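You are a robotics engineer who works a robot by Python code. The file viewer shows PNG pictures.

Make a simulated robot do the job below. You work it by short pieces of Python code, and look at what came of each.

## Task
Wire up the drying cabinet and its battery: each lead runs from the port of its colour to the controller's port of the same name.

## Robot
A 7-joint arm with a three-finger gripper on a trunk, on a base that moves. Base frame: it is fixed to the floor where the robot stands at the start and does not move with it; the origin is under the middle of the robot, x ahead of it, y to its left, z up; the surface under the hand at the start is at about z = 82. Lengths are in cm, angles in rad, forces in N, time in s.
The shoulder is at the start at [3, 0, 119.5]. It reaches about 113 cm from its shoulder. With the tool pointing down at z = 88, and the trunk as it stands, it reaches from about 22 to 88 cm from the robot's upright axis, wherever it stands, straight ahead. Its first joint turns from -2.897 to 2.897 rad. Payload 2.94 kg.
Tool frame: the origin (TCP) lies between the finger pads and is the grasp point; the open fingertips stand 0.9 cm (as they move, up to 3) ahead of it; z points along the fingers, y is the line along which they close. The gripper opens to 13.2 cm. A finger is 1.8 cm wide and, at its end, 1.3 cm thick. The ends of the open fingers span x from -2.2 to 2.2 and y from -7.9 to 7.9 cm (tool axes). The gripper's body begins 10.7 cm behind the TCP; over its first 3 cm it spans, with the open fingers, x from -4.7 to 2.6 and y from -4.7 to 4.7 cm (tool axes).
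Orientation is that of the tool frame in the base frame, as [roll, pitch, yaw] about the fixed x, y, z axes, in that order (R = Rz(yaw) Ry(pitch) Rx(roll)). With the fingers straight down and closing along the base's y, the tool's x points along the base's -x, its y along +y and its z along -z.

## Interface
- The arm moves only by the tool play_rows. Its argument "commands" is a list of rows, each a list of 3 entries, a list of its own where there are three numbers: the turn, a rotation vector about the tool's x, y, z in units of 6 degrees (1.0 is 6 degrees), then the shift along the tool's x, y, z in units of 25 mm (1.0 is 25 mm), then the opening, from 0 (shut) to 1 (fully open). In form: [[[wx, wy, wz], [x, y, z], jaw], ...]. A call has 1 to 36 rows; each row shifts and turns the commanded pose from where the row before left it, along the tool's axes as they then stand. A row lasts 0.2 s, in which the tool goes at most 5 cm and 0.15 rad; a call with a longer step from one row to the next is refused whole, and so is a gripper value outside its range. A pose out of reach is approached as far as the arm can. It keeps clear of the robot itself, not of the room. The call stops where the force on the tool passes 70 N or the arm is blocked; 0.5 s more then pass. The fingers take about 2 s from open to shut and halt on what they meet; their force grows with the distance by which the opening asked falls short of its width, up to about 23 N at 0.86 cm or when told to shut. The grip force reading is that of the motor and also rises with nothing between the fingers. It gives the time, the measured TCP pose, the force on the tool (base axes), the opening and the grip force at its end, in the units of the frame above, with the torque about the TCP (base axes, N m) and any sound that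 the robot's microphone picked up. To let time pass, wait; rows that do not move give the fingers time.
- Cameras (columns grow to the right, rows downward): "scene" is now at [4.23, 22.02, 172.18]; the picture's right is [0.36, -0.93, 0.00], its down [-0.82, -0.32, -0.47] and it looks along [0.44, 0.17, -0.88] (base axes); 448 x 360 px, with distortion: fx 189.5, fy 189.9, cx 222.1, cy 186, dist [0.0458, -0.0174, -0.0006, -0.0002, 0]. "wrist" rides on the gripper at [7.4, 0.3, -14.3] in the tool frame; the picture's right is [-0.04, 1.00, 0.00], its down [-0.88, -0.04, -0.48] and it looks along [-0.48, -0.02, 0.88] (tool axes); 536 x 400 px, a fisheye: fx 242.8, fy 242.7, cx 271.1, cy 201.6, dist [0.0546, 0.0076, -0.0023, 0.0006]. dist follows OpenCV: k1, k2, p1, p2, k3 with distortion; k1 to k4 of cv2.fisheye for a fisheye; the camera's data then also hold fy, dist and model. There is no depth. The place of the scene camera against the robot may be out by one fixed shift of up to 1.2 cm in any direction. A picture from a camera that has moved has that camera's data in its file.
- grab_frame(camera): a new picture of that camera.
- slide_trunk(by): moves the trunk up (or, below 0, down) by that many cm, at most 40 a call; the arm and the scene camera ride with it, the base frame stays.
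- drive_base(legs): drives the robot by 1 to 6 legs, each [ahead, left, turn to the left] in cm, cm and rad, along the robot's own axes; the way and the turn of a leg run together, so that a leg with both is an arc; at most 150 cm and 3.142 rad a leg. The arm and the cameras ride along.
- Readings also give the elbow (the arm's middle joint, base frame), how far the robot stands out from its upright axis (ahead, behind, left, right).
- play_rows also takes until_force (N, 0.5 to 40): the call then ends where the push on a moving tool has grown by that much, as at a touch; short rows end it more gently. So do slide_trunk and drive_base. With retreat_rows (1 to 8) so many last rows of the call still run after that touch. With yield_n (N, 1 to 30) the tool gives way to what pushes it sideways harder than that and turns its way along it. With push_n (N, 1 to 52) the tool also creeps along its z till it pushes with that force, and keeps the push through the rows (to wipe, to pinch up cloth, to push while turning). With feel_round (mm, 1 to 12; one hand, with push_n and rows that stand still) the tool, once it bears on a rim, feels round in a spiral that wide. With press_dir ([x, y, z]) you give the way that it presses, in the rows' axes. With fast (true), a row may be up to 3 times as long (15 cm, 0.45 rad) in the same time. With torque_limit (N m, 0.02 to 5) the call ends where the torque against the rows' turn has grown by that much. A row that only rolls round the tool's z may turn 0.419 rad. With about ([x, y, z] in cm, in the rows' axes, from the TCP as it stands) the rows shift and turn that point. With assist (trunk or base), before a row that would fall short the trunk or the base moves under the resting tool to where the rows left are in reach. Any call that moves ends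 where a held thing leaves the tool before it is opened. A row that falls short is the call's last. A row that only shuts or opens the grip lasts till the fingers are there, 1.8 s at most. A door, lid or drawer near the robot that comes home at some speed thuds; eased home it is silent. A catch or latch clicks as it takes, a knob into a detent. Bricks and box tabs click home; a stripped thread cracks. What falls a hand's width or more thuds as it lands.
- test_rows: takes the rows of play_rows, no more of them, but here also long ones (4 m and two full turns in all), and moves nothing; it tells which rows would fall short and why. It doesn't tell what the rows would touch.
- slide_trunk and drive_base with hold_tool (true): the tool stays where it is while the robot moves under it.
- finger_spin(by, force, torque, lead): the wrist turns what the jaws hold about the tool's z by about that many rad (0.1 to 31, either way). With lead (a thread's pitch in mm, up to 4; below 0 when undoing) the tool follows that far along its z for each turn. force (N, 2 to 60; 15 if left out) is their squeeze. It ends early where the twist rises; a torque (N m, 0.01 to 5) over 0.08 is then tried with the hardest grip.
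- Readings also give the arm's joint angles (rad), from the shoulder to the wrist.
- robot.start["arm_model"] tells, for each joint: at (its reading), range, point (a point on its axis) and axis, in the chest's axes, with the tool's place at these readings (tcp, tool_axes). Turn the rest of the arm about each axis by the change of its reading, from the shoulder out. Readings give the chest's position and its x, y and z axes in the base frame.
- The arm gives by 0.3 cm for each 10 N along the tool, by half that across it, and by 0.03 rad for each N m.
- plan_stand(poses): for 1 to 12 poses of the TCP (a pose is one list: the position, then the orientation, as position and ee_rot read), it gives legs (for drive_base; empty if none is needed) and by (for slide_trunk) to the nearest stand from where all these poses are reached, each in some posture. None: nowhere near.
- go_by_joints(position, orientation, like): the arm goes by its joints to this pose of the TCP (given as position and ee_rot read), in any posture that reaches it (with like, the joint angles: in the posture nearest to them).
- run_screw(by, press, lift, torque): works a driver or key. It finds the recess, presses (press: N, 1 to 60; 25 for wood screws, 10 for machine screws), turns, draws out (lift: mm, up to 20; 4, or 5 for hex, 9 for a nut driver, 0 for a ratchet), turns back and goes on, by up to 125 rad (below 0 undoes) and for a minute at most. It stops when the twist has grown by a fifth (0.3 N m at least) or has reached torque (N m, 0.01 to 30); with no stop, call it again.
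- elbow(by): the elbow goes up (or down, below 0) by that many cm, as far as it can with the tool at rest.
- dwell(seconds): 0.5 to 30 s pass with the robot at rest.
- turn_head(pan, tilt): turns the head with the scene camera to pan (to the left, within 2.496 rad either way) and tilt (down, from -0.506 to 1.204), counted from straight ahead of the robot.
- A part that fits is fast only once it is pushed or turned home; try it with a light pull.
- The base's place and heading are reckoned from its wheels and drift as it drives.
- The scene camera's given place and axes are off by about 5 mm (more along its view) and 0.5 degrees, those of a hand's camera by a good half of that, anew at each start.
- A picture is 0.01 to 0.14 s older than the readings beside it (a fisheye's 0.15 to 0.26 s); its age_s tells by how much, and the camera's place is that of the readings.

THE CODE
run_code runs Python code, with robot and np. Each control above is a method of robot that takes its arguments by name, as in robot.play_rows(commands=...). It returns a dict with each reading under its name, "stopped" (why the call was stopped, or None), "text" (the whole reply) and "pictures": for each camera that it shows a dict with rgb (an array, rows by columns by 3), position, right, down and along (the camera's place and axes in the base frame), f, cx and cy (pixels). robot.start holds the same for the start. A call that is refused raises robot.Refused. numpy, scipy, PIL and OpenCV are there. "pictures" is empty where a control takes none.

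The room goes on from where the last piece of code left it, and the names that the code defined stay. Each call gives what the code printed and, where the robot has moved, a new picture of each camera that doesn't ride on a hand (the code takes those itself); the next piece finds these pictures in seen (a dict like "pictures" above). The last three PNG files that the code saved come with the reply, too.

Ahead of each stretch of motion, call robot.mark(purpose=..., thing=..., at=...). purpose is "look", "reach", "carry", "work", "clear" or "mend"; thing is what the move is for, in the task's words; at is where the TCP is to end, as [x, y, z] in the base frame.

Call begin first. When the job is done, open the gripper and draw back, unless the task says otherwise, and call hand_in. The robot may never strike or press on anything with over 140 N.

Request:
begin()

```text
The code runs in /workdir/runs/start0.
time_s: 0.0
position: [43.71, 23.3, 118.08]
ee_rot: [-3.14, -0.002, -3.141]
wrist_force: [-0.6, -0.4, -0.1]
wrist_torque: [-0.03, 0.01, -0.01]
opening: 13.19
grip_force: 0.0
joint angles: [-0.518, -0.065, 0.335, 1.824, 0.0, 1.045, 0.518]
elbow: [10.36, 4.38, 161.9]
trunk travel left (down, up): [-25.8, 28.2]
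robot x, y, heading: [-0.23, 0.13, 0.0]
stands out: [50.0, 27.0, 32.2, 27.0]
chest position: [0.39, 0.25, 119.3]
chest axes: [[1.0, 0.0, -0.003], [0.0, 1.0, -0.0024], [0.003, 0.0024, 1.0]]
head pan, tilt: [0.37, 1.077]
at 0 s; pictures: scene
```

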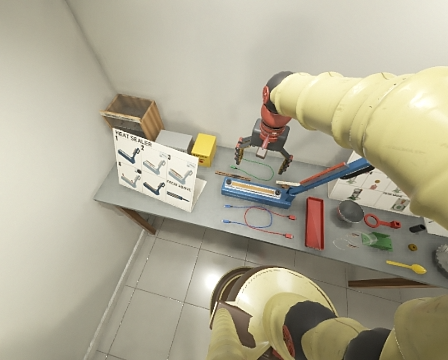

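```python
from PIL import Image
import cv2
print(robot.start.keys())
print(robot.start['text'])
print(robot.start['arm_model'])
def save(p,name,s=3):
    im=Image.fromarray(p['rgb']); im=im.resize((im.width*s,im.height*s),Image.LANCZOS); im.save(name)
r=robot.grab_frame(camera='scene'); p=r['pictures']['scene']; print({k:v for k,v in p.items() if k!='rgb'}); save(p,'s.png')
r=robot.grab_frame(camera='wrist'); p=r['pictures']['wrist']; print({k:v for k,v in p.items() if k!='rgb'}); save(p,'w.png')
```

```text
dict_keys(['stopped', 'text', 'time_s', 'position', 'ee_rot', 'wrist_force', 'wrist_torque', 'opening', 'grip_force', 'joint angles', 'elbow', 'trunk travel left (down, up)', 'robot x, y, heading', 'stands out', 'chest position', 'chest axes', 'head pan, tilt', 'pictures', 'arm_model'])
time_s: 0.0
position: [43.71, 23.3, 118.08]
ee_rot: [-3.14, -0.002, -3.141]
wrist_force: [-0.6, -0.4, -0.1]
wrist_torque: [-0.03, 0.01, -0.01]
opening: 13.19
grip_force: 0.0
joint angles: [-0.518, -0.065, 0.335, 1.824, 0.0, 1.045, 0.518]
elbow: [10.36, 4.38, 161.9]
trunk travel left (down, up): [-25.8, 28.2]
robot x, y, heading: [-0.23, 0.13, 0.0]
stands out: [50.0, 27.0, 32.2, 27.0]
chest position: [0.39, 0.25, 119.3]
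chest axes: [[1.0, 0.0, -0.003], [0.0, 1.0, -0.0024], [0.003, 0.0024, 1.0]]
head pan, tilt: [0.37, 1.077]
{'at': [-0.51906, -0.06405, 0.33441, 1.82317, 0.00017, 1.0458, 0.51889], 'range': [[-2.86234, 2.86234], [-1.46608, 2.05949], [-0.45379, 1.65806], [0.03491, 2.56563], [-2.86234, 2.86234], [-2.00713, 2.00713], [-3.00197, 3.00197]], 'point': [[2.7, -0.24, -17.68], [2.65, -0.28, 0.11], [1.34, -1.05, 22.42], [9.94, 3.86, 42.9], [21.69, 10.57, 39.96], [42.85, 22.67, 26.03], [42.88, 22.7, 19.03]], 'axis': [[0.003, 0.0024, -1.0], [-0.4961, 0.8683, 0.0006], [-0.4961, 0.8683, 0.0006], [-0.4961, 0.8683, 0.0006], [0.7538, 0.431, -0.496], [-0.496, 0.8683, 0.0007], [0.0049, 0.0036, -1.0]], 'slides': [False, False, False, False, False, False, False], 'tcp': [42.98, 22.77, -0.76], 'tool_axes': [[-1.0, -0.0001, -0.0049], [-0.0001, 1.0, 0.0036], [0.0049, 0.0036, -1.0]]}
{'position': array([  4.23,  22.02, 172.18]), 'right': array([ 0.3623, -0.9321,  0.0011]), 'down': array([-0.8217, -0.32  , -0.4716]), 'along': array([ 0.4399,  0.1699, -0.8818]), 'f': 189.5, 'cx': 222.1, 'cy': 186.0, 'fy': 189.9, 'dist': array([ 0.0458, -0.0174, -0.0006, -0.0002,  0.    ]), 'model': 'radial', 'age_s': 0.041}
{'position': array([ 36.24,  23.63, 132.4 ]), 'right': array([ 0.0441,  0.9991, -0.0015]), 'down': array([ 0.8794, -0.038 ,  0.4745]), 'along': array([ 0.474 , -0.0222, -0.8802]), 'f': 242.8, 'cx': 271.1, 'cy': 201.6, 'fy': 242.7, 'dist': array([ 0.0546,  0.0076, -0.0023,  0.0006]), 'model': 'fisheye', 'age_s': 0.179}
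at 0 s; pictures: s.png, w.png
```

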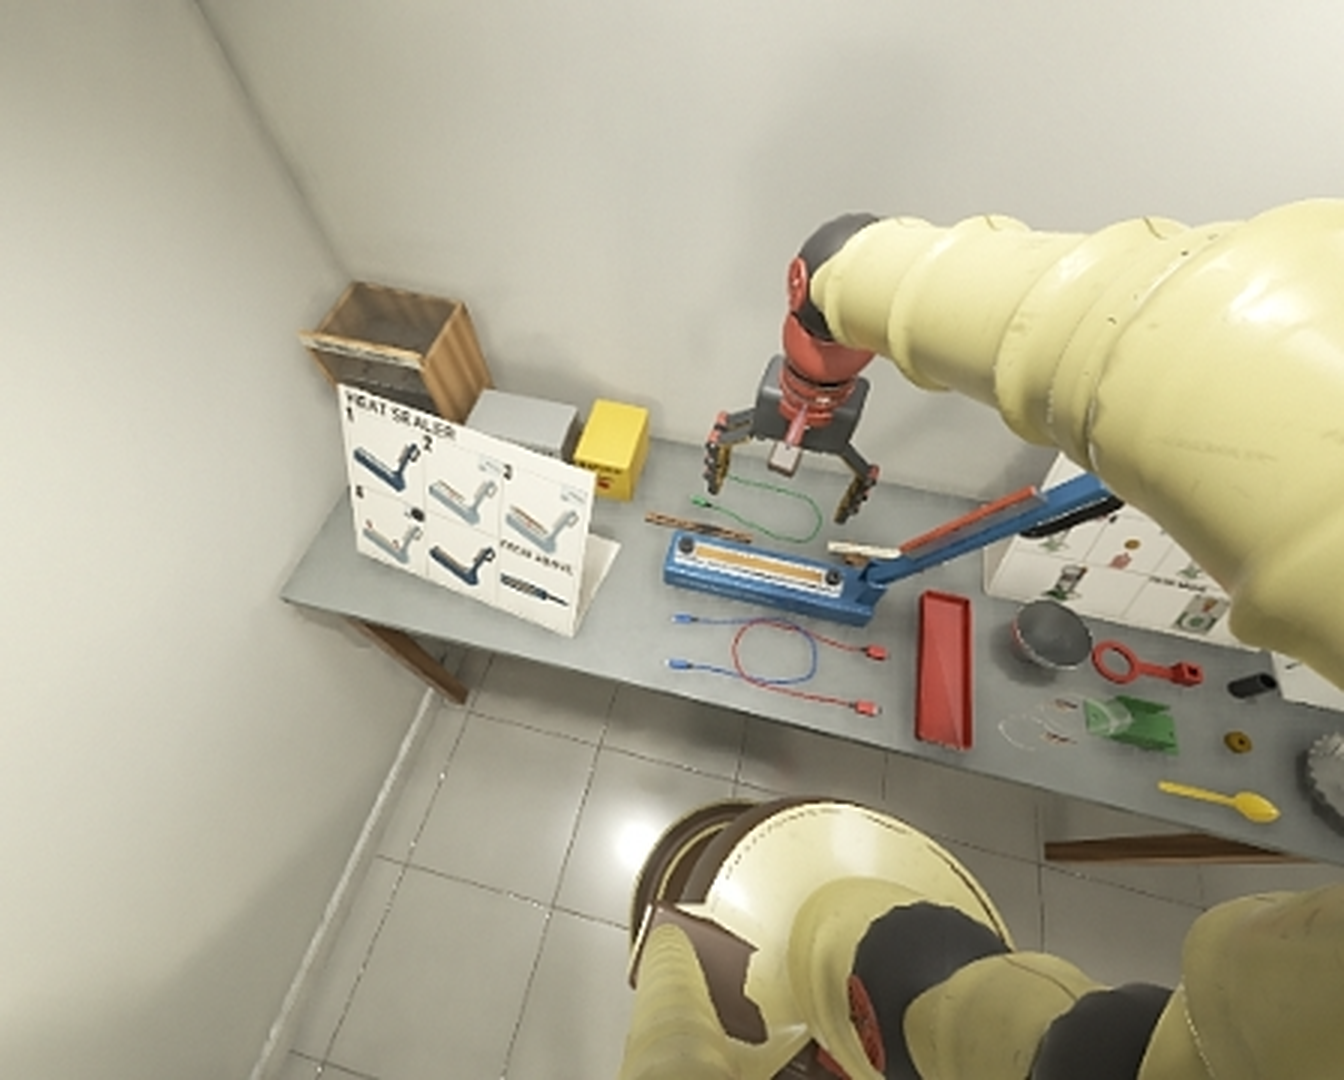

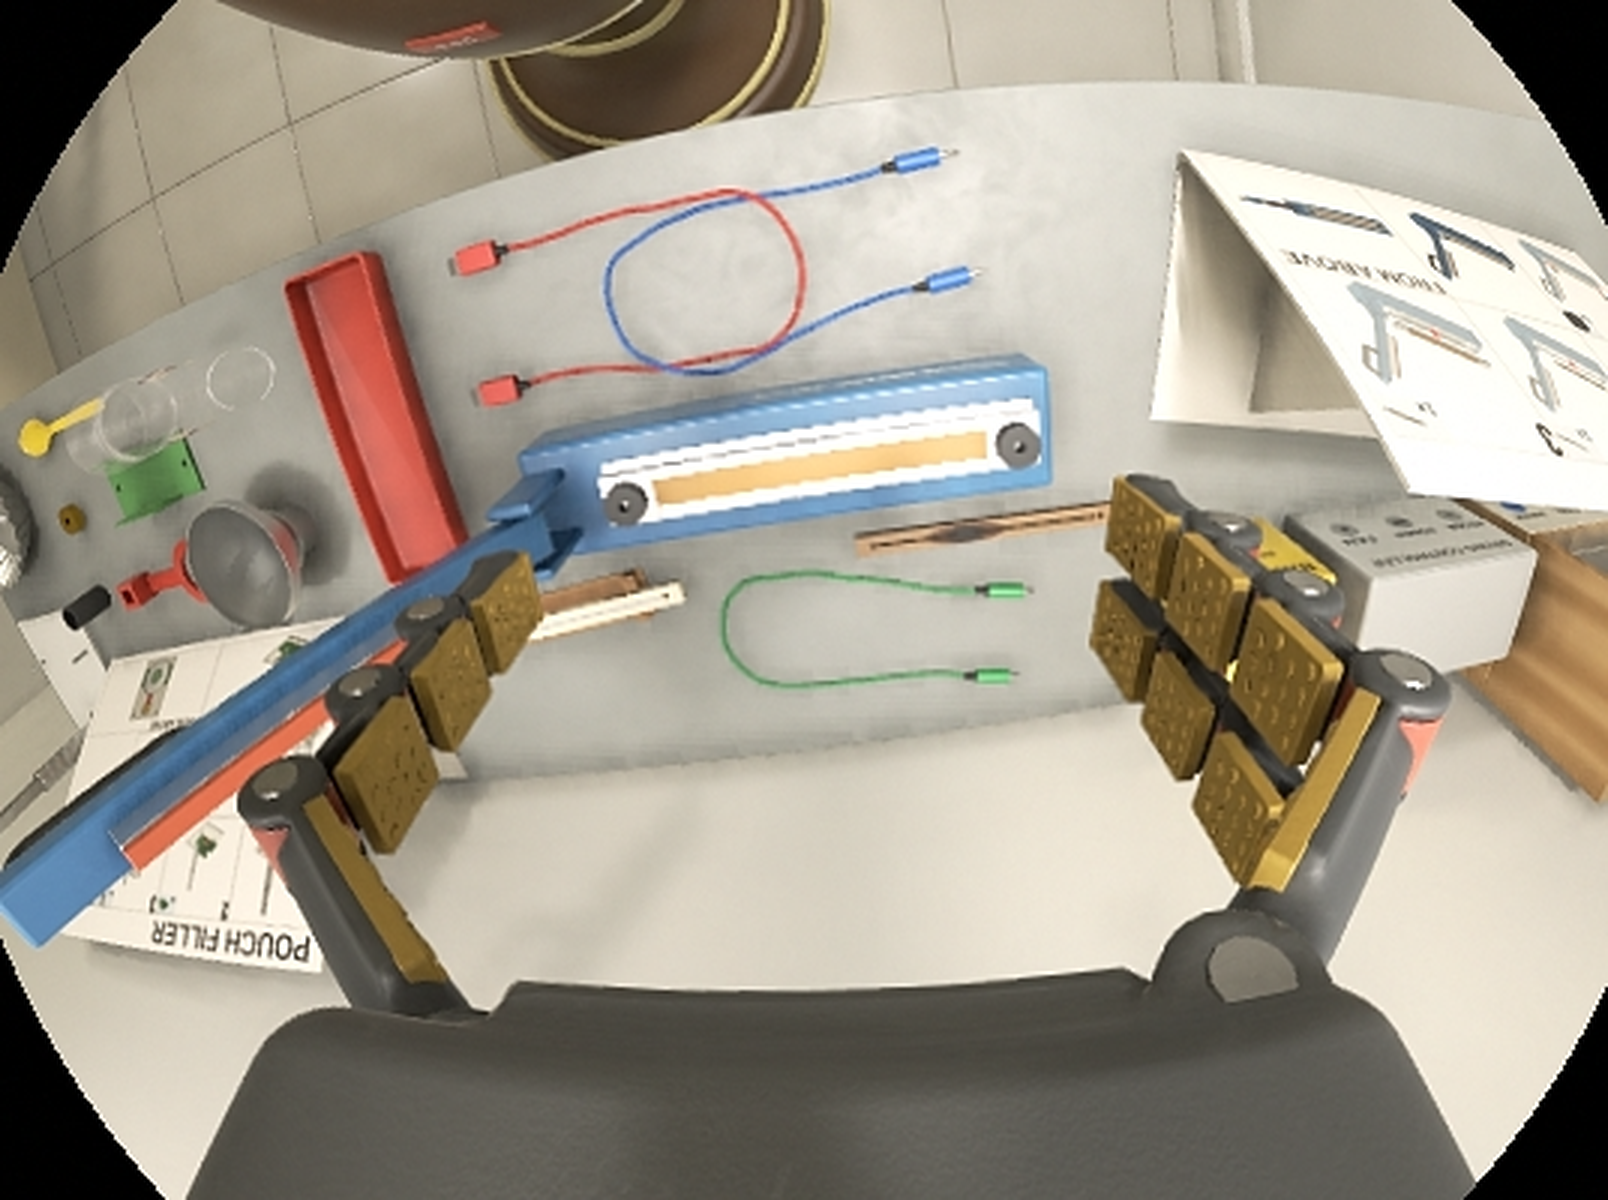

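```python
from scipy.spatial.transform import Rotation as Rot
def Kof(p): return np.array([[p['f'],0,p['cx']],[0,p['fy'],p['cy']],[0,0,1.]])
def Rc(p): return np.stack([p['right'],p['down'],p['along']],1)
def ray(p,u,v):
    pt=np.array([[[u,v]]],float)
    if p['model']=='fisheye':
        x=(u-p['cx'])/p['f'];y=(v-p['cy'])/p['fy'];td=np.hypot(x,y);k=p['dist'];t=td
        for i in range(20):
            t=td/(1+k[0]*t**2+k[1]*t**4+k[2]*t**6+k[3]*t**8)
        d=np.array([np.sin(t)*x/max(td,1e-9),np.sin(t)*y/max(td,1e-9),np.cos(t)])
    else:
        q=cv2.undistortPoints(pt,Kof(p),np.array(p['dist']))[0,0]; d=np.array([q[0],q[1],1.])
    d=Rc(p)@d
    return d/np.linalg.norm(d)
def onz(p,u,v,z):
    d=ray(p,u,v); o=np.array(p['position']); return o+d*(z-o[2])/d[2]
def onplane(p,u,v,P0,n):
    d=ray(p,u,v); o=np.array(p['position']); n=np.array(n,float); return o+d*((np.array(P0)-o)@n)/(d@n)
def proj(p,X):
    X=np.atleast_2d(np.array(X,float)); c=(X-p['position'])@Rc(p)
    if p['model']=='fisheye':
        r=np.hypot(c[:,0],c[:,1]); t=np.arctan2(r,c[:,2]);k=p['dist']
        td=t*(1+k[0]*t**2+k[1]*t**4+k[2]*t**6+k[3]*t**8); s=td/np.maximum(r,1e-9)
        return np.stack([p['cx']+p['f']*c[:,0]*s,p['cy']+p['fy']*c[:,1]*s],1)
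    x=c[:,0]/c[:,2];y=c[:,1]/c[:,2];k=p['dist'];r2=x*x+y*y
    g=1+k[0]*r2+k[1]*r2*r2+k[4]*r2**3
    xd=x*g+2*k[2]*x*y+k[3]*(r2+2*x*x); yd=y*g+k[2]*(r2+2*y*y)+2*k[3]*x*y
    return np.stack([p['cx']+p['f']*xd,p['cy']+p['fy']*yd],1)
def tri(obs):
    A=np.zeros((3,3));b=np.zeros(3)
    for p,u,v in obs:
        d=ray(p,u,v);M=np.eye(3)-np.outer(d,d);A+=M;b+=M@p['position']
    X=np.linalg.solve(A,b)
    return X,[np.round(proj(p,X)[0]-[u,v],1) for p,u,v in obs]
from PIL import ImageDraw
def crop(p,box,name,s=8,grid=10,pts=None):
    im=Image.fromarray(p['rgb']).crop(box); im=im.resize((im.width*s,im.height*s),Image.BICUBIC)
    d=ImageDraw.Draw(im)
    if grid:
        for u in range((box[0]//grid+1)*grid,box[2],grid):
            x=(u-box[0]+.5)*s; d.line([x,0,x,8],fill=(255,0,255)); d.text((x+2,8),str(u),fill=(255,0,255))
        for v in range((box[1]//grid+1)*grid,box[3],grid):
            y=(v-box[1]+.5)*s; d.line([0,y,8,y],fill=(255,0,255)); d.text((10,y-4),str(v),fill=(255,0,255))
    if pts is not None:
        for u,v in pts:
            x=(u-box[0]+.5)*s;y=(v-box[1]+.5)*s; d.ellipse([x-2,y-2,x+2,y+2],outline=(255,0,255))
    im.save(name)
def grab(c,n=1):
    ps=[robot.grab_frame(camera=c)['pictures'][c] for i in range(n)]
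    p=dict(ps[-1]); p['rgb']=np.mean([q['rgb'].astype(float) for q in ps],0).round().astype(np.uint8); return p
np.set_printoptions(precision=2,suppress=True)
S0=grab('scene',4);W0=grab('wrist',4)
crop(S0,(90,85,230,220),'a.png',9)
crop(W0,(400,140,536,270),'b.png',10)
crop(W0,(140,35,360,245),'c.png',6)
for n,(u,v),(a,b) in [('blue1',(918,160),(679,664)),('blue2',(950,279),(683,619)),('red1',(476,258),(866,708)),('red2',(499,390),(876,652)),('green1',(1006,590),(700,501))]:
    print(n,tri([(W0,u/3-.33,v/3-.33),(S0,a/3-.33,b/3-.33)]),onz(W0,u/3-.33,v/3-.33,82.6),onz(S0,a/3-.33,b/3-.33,82.6))
```

```text
blue1 (array([31.24, 30.32, 83.78]), [array([0.4, 0. ]), array([0.2, 0.1])]) [31.11 30.39 82.6 ] [31.61 30.51 82.6 ]
blue2 (array([38.94, 32.45, 83.13]), [array([0.7, 0.1]), array([0.2, 0.1])]) [38.95 32.41 82.6 ] [39.18 32.64 82.6 ]
red1 (array([35.  ,  1.33, 84.55]), [array([ 0.1, -0.1]), array([ 0.1, -0. ])]) [34.97  0.38 82.6 ] [35.66  0.91 82.6 ]
red2 (array([44.  ,  1.87, 85.4 ]), [array([ 0.1, -0.1]), array([ 0.1, -0. ])]) [44.49  0.54 82.6 ] [45.25  1.26 82.6 ]
green1 (array([62.98, 37.91, 81.79]), [array([1. , 0.9]), array([0.3, 0.5])]) [62.3  37.42 82.6 ] [62.71 38.01 82.6 ]
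at 0 s; pictures: a.png, b.png, c.png
```

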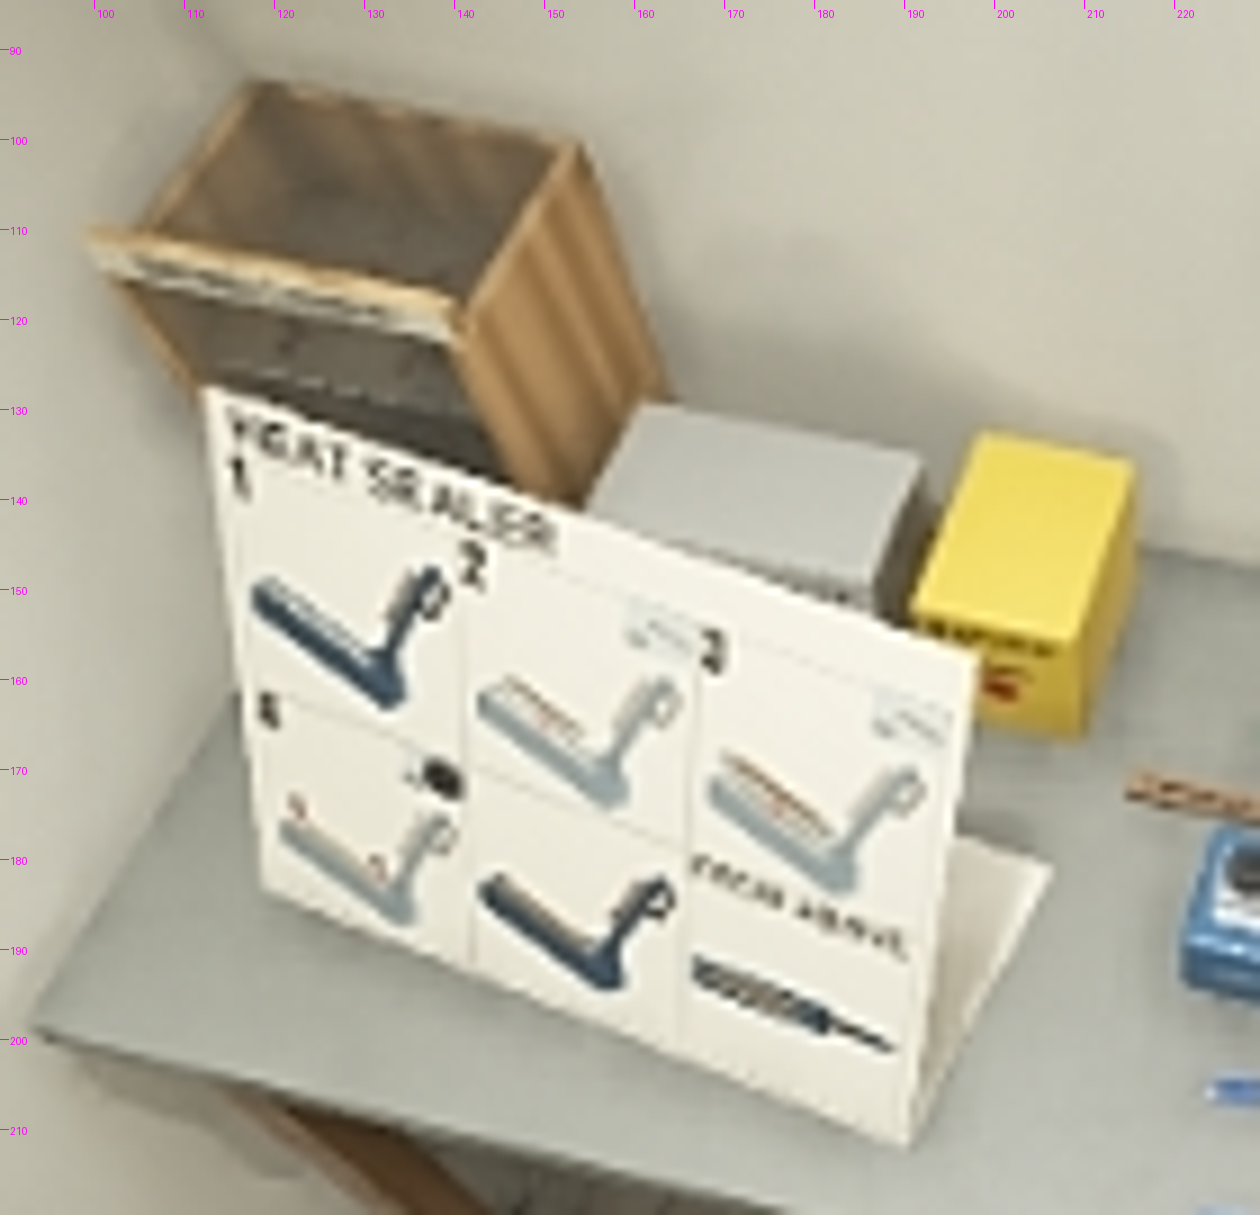

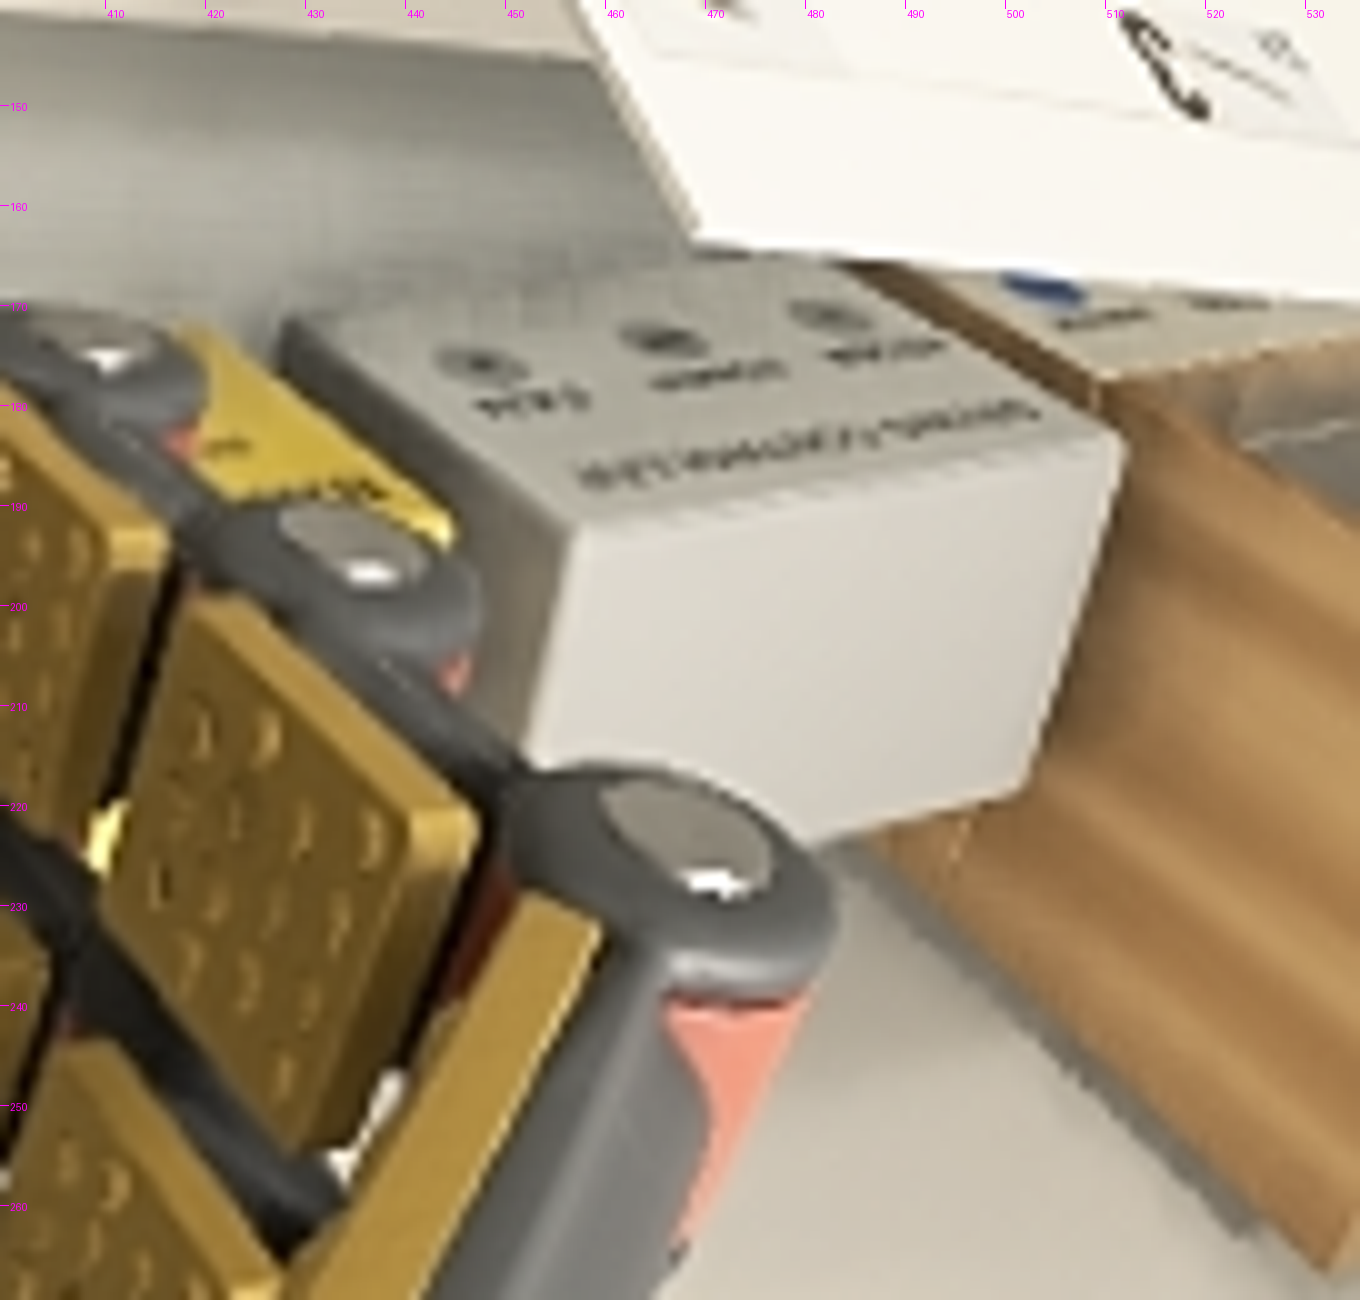

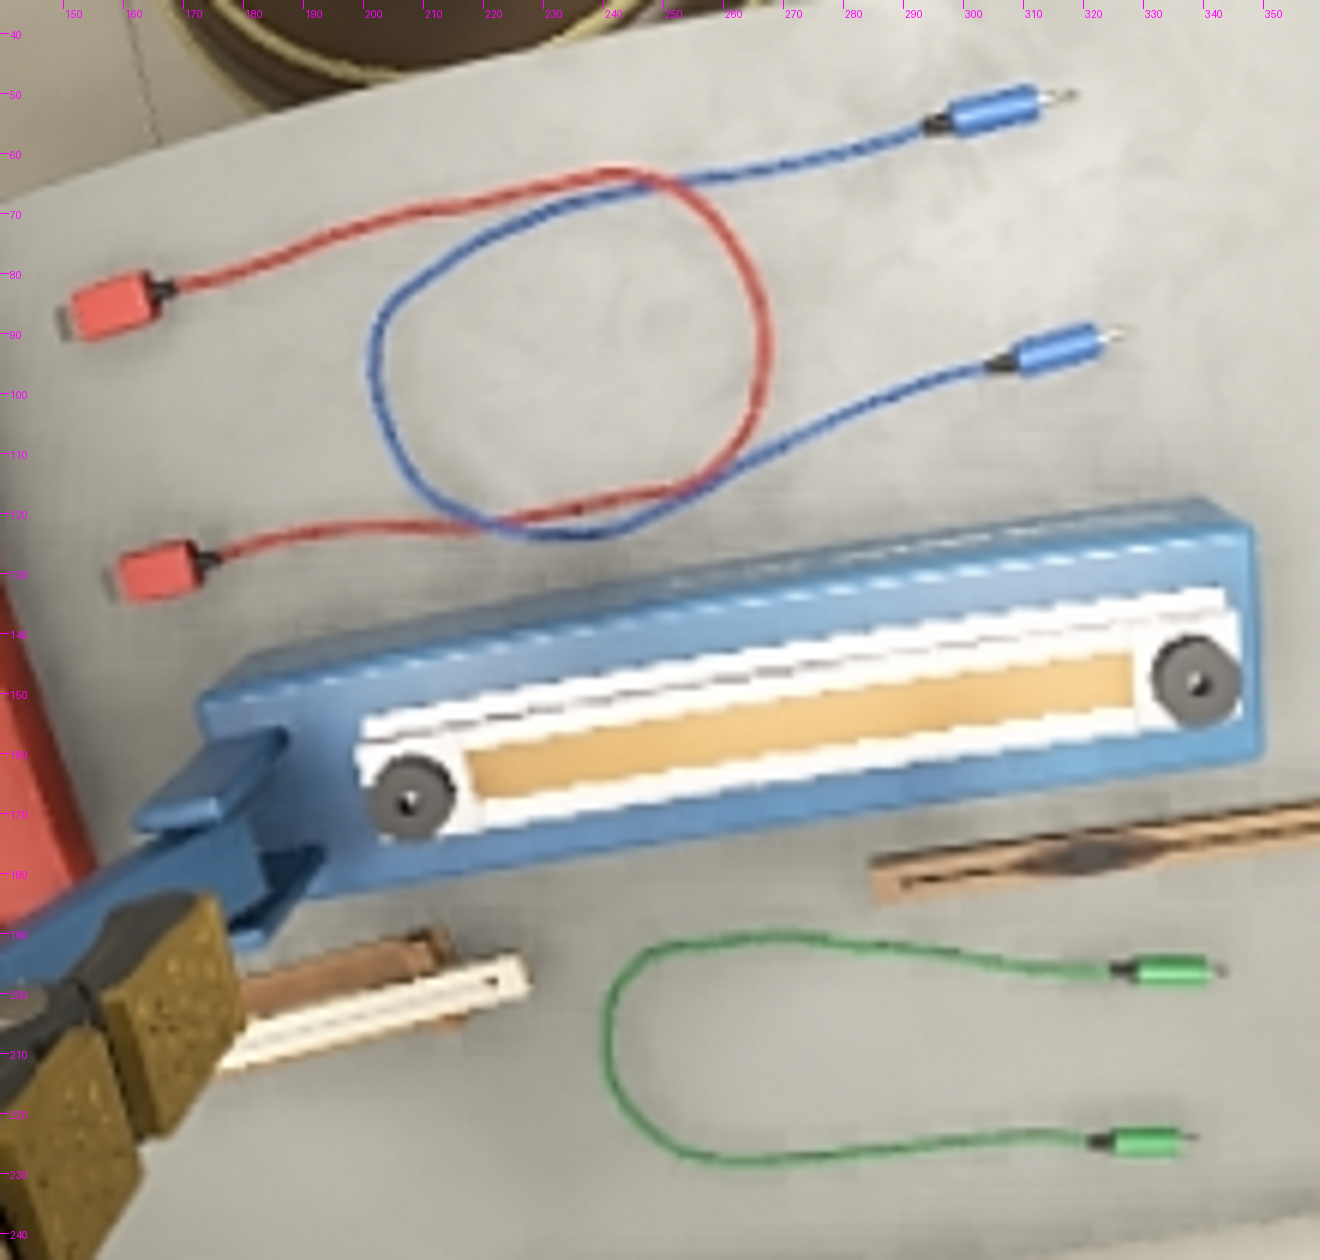

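```python
def T(n,w,s): 
    X,e=tri([(W0,*w),(S0,*s)]); print(n,X,e)
T('card top right',(469.3,163.5),(198,157))
T('card front bottom right',(394,50),(190.5,211.5))
T('card foot back right',(383.5,139),(206.5,181))
T('ctrl top front right',(457,192),(186.5,149.5))
T('ctrl top back right',(451,217),(191.8,135))
T('ctrl top back left',(502,218),(160.5,129.3))
T('batt top front left',(444,191),(191,151.5))
for n,s in [('card fbr',(190.5,211.5)),('card fbl',(118.7,183)),('foot br',(206.5,181)),('table fl',(93,198.5)),('batt fbr',(209.5,166.5)),('batt bbr',(215.5,149)),('table back',(222,146.5)),('cab back right bottom',(164,129)),('sealer',(221,193))]:
    print(n,onz(S0,*s,82))
for n,s in [('card fbr',(394,50)),('foot br',(383.5,139)),('ctrl fbr',(428.5,171)),('ctrl fbl',(481,164.5)),('table back',(330,239)),('table front',(300,30))]:
    print(n,onz(W0,*s,82))
for z in (104,108,112): print(z,onz(S0,112,127.5,z),onz(S0,198,157,z),'cab',onz(S0,140,119,z),onz(S0,153.5,100,z),onz(S0,99,110.5,z))
```

```text
card top right [ 45.    48.51 108.26] [array([0.6, 1.2]), array([0. , 0.4])]
card front bottom right [29.55 48.48 83.17] [array([0.5, 0.3]), array([0.1, 0.2])]
card foot back right [48.85 48.28 81.92] [array([0.9, 0.7]), array([0.2, 0.4])]
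ctrl top front right [56.71 62.27 93.51] [array([0.2, 0.5]), array([-0. ,  0.2])]
ctrl top back right [63.43 62.22 95.36] [array([2. , 6.8]), array([-0.2,  3.1])]
ctrl top back left [64.73 82.29 93.04] [array([-0. , -0.4]), array([ 0. , -0.2])]
batt top front left [57.54 60.39 91.53] [array([0.5, 1.1]), array([0. , 0.5])]
card fbr [29.94 48.94 82.  ]
card fbl [30.74 91.82 82.  ]
foot br [49.01 48.47 82.  ]
table fl [18.44 98.38 82.  ]
batt fbr [58.34 50.65 82.  ]
batt bbr [71.23 52.21 82.  ]
table back [74.43 49.26 82.  ]
cab back right bottom [74.05 88.71 82.  ]
sealer [45.1  38.42 82.  ]
card fbr [29.35 48.96 82.  ]
foot br [48.67 48.01 82.  ]
ctrl fbr [56.43 61.91 82.  ]
ctrl fbl [54.39 79.93 82.  ]
table back [75.25 37.38 82.  ]
table front [26.48 29.5  82.  ]
104 [ 48.63  95.7  104.  ] [ 47.92  50.38 104.  ] cab [ 58.45  86.58 104.  ] [ 73.    87.56 104.  ] [ 55.84 108.59 104.  ]
108 [ 46.02  91.38 108.  ] [ 45.36  48.72 108.  ] cab [ 55.27  82.79 108.  ] [ 68.97  83.71 108.  ] [ 52.82 103.51 108.  ]
112 [ 43.42  87.06 112.  ] [ 42.8   47.05 112.  ] cab [ 52.09  79.   112.  ] [ 64.93  79.87 112.  ] [ 49.79  98.43 112.  ]
at 0 s; pictures: none, as the robot has not moved
```

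```python
pts=proj(S0,[[43.71,23.3,118.08],[36.24,23.63,132.4],[43.71-2.6,23.3+4.7,128.8],[43.71-2.6,23.3-4.7,128.8],[43.71+4.7,23.3+4.7,128.8],[43.71+4.7,23.3-4.7,128.8],[43.71,23.3,144.9]])
crop(S0,(215,60,330,185),'a.png',10,pts=pts)
for n,s,z in [('leg foot',(154,233),0),('wall base',(143,233),0),('wall base2',(90,350),0),('table front',(300,251),82),('table front',(400,278),82),('table front',(200,225),82),('table left',(115,162),82),('table back',(320,166),82)]:
    print(n,onz(S0,*s,z))
T('sealer knob',(339,148),(229,181.7))
T('sealer knob2',(208,167.5),(277.5,192.5))
T('sealer red end',(43,285),(344,163))
def rectify(p,P0,ex,ey,w,h,s,name=None):
    xs=(np.arange(int(w*s))+.5)/s; ys=(np.arange(int(h*s))+.5)/s
    X=np.array(P0)[None,None]+xs[None,:,None]*np.array(ex)+ys[:,None,None]*np.array(ey)
    uv=proj(p,X.reshape(-1,3)).reshape(len(ys),len(xs),2).astype(np.float32)
    im=cv2.remap(p['rgb'],uv[...,0],uv[...,1],cv2.INTER_CUBIC)
    if name: Image.fromarray(im).save(name)
    return im
a=np.radians(6.6); N=np.array([np.cos(a),np.sin(a),0]); L=np.array([-np.sin(a),np.cos(a),0]); Z=np.array([0,0,1.])
W0=grab('wrist',12)
_=rectify(W0,np.array([56.6,62.2,97])+L*42,-L,-Z,56,17,26,'b.png')
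```

```text
leg foot [23.01 95.1   0.  ]
wall base [ 19.51 104.28   0.  ]
wall base2 [-62.51  93.71   0.  ]
table front [30.99 -5.49 82.  ]
table front [ 35.54 -46.02  82.  ]
table front [25.37 41.63 82.  ]
table left [ 41.48 101.89  82.  ]
table back [81.22 -7.58 82.  ]
sealer knob [48.31 35.35 90.69] [array([0.4, 0.2]), array([0.1, 0.1])]
sealer knob2 [50.18 11.93 92.7 ] [array([ 0.7, -0.7]), array([ 0.4, -0.1])]
sealer red end [ 52.37  -2.08 120.11] [array([0.2, 1.8]), array([-0.1,  0.6])]
at 0 s; pictures: a.png, b.png
```

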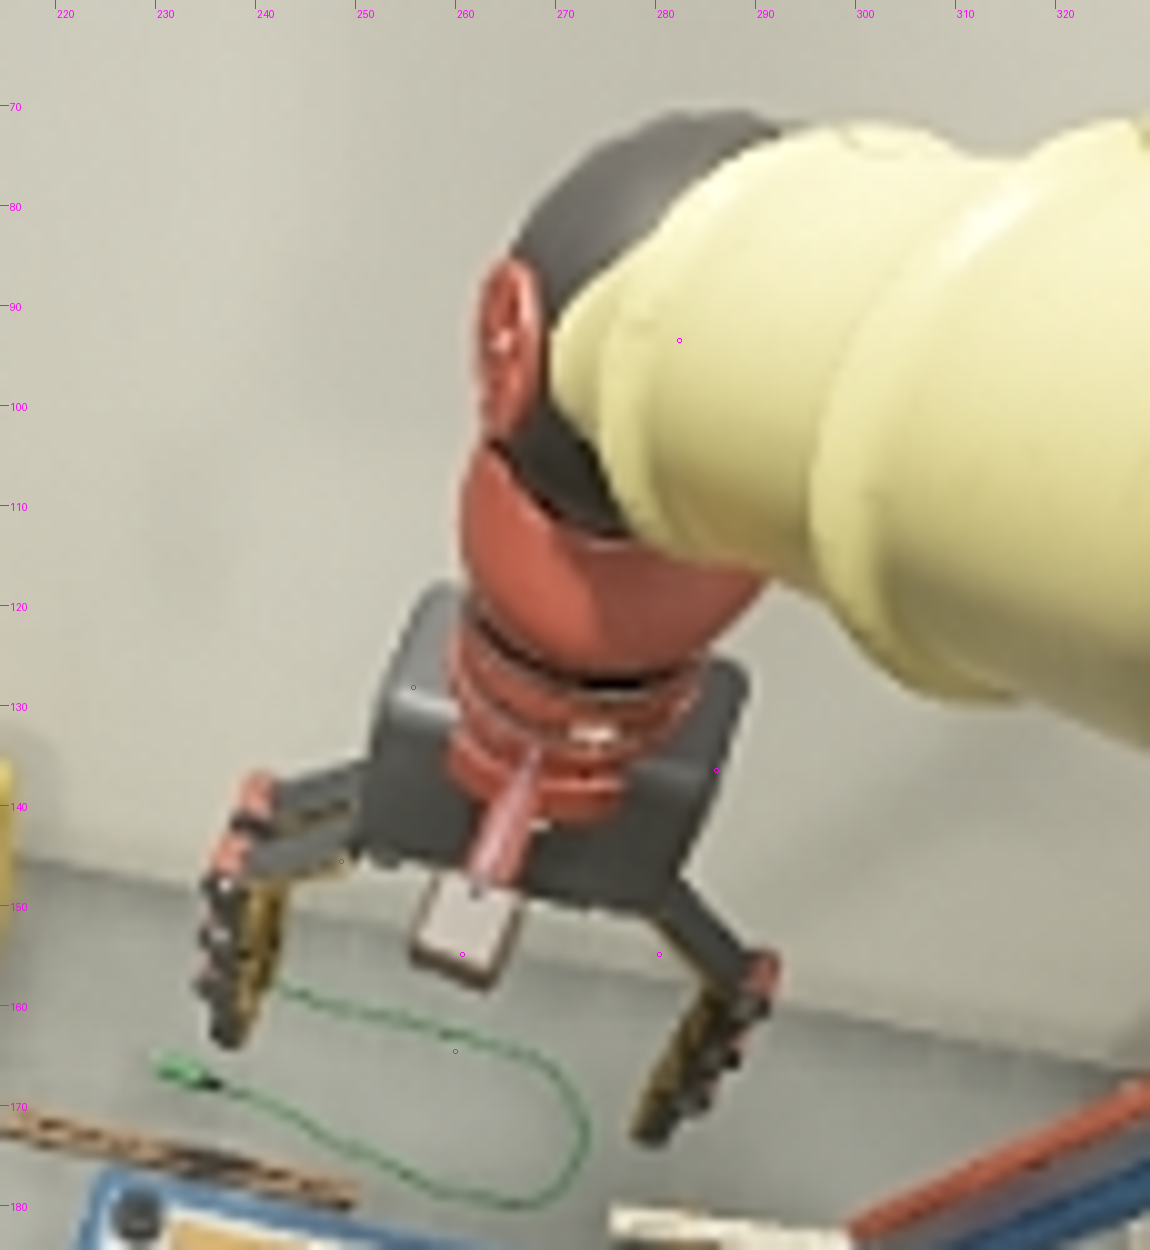

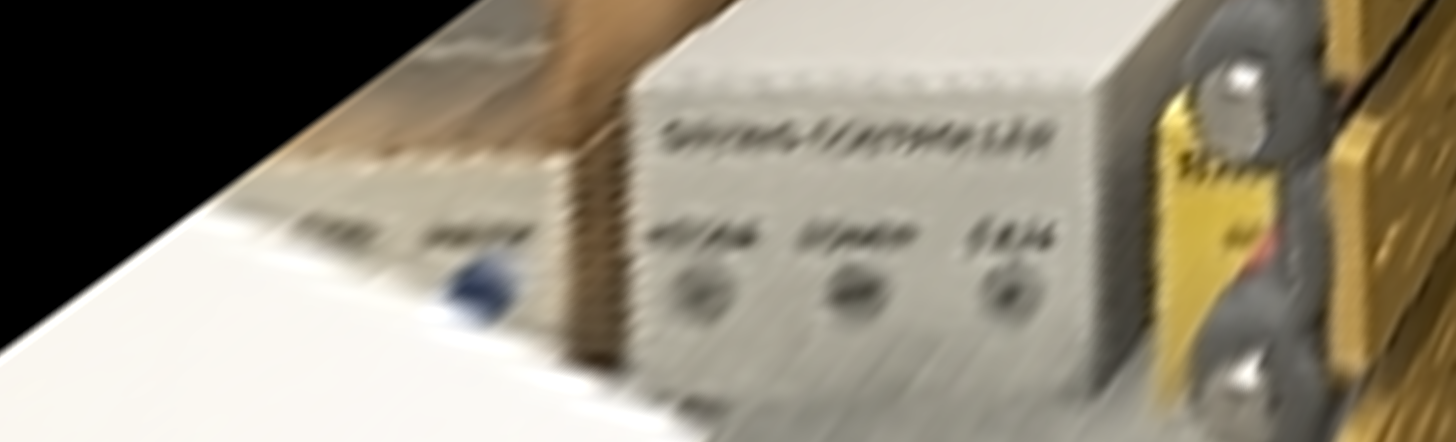

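```python
ST=dict(robot.start)
def upd(r,show=True):
    global ST
    ST=r
    if show: print('t',r['time_s'],'pos',r['position'],'rot',r['ee_rot'],'F',r['wrist_force'],'T',r['wrist_torque'],'open',r['opening'],'gf',r['grip_force'],'stop',r['stopped'])
    return r
def pose(r=None):
    r=r or ST
    return np.array(r['position'],float),Rot.from_euler('xyz',r['ee_rot']).as_matrix()
robot.mark(purpose='reach',thing='stand in front of the controller and the leads',at=[34.5,82.8,118])
r=upd(robot.drive_base(legs=[[-3.2,55,0.115]]))
print(r['text'])
S1=grab('scene',6);W1=grab('wrist',6)
save(S1,'s.png');save(W1,'w.png')
```

```text
t 3.9 pos [34.83, 84.7, 118.05] rot [3.141, -0.001, -3.035] F [0.2, 0.7, -0.8] T [-0.01, -0.02, -0.03] open 13.19 gf 0.1 stop None
time_s: 3.9
position: [34.83, 84.7, 118.05]
ee_rot: [3.141, -0.001, -3.035]
wrist_force: [0.2, 0.7, -0.8]
wrist_torque: [-0.01, -0.02, -0.03]
opening: 13.19
grip_force: 0.1
joint angles: [-0.517, -0.065, 0.335, 1.824, 0.0, 1.047, 0.517]
elbow: [3.66, 62.28, 161.86]
trunk travel left (down, up): [-25.8, 28.2]
robot x, y, heading: [-6.09, 56.92, 0.104]
stands out: [50.0, 27.3, 32.0, 27.0]
chest position: [-5.89, 57.25, 119.33]
chest axes: [[0.9943, 0.1065, -0.0031], [-0.1065, 0.9943, -0.0016], [0.0029, 0.0019, 1.0]]
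head pan, tilt: [0.37, 1.077]
at 4 s; pictures: scene, s.png, w.png
```

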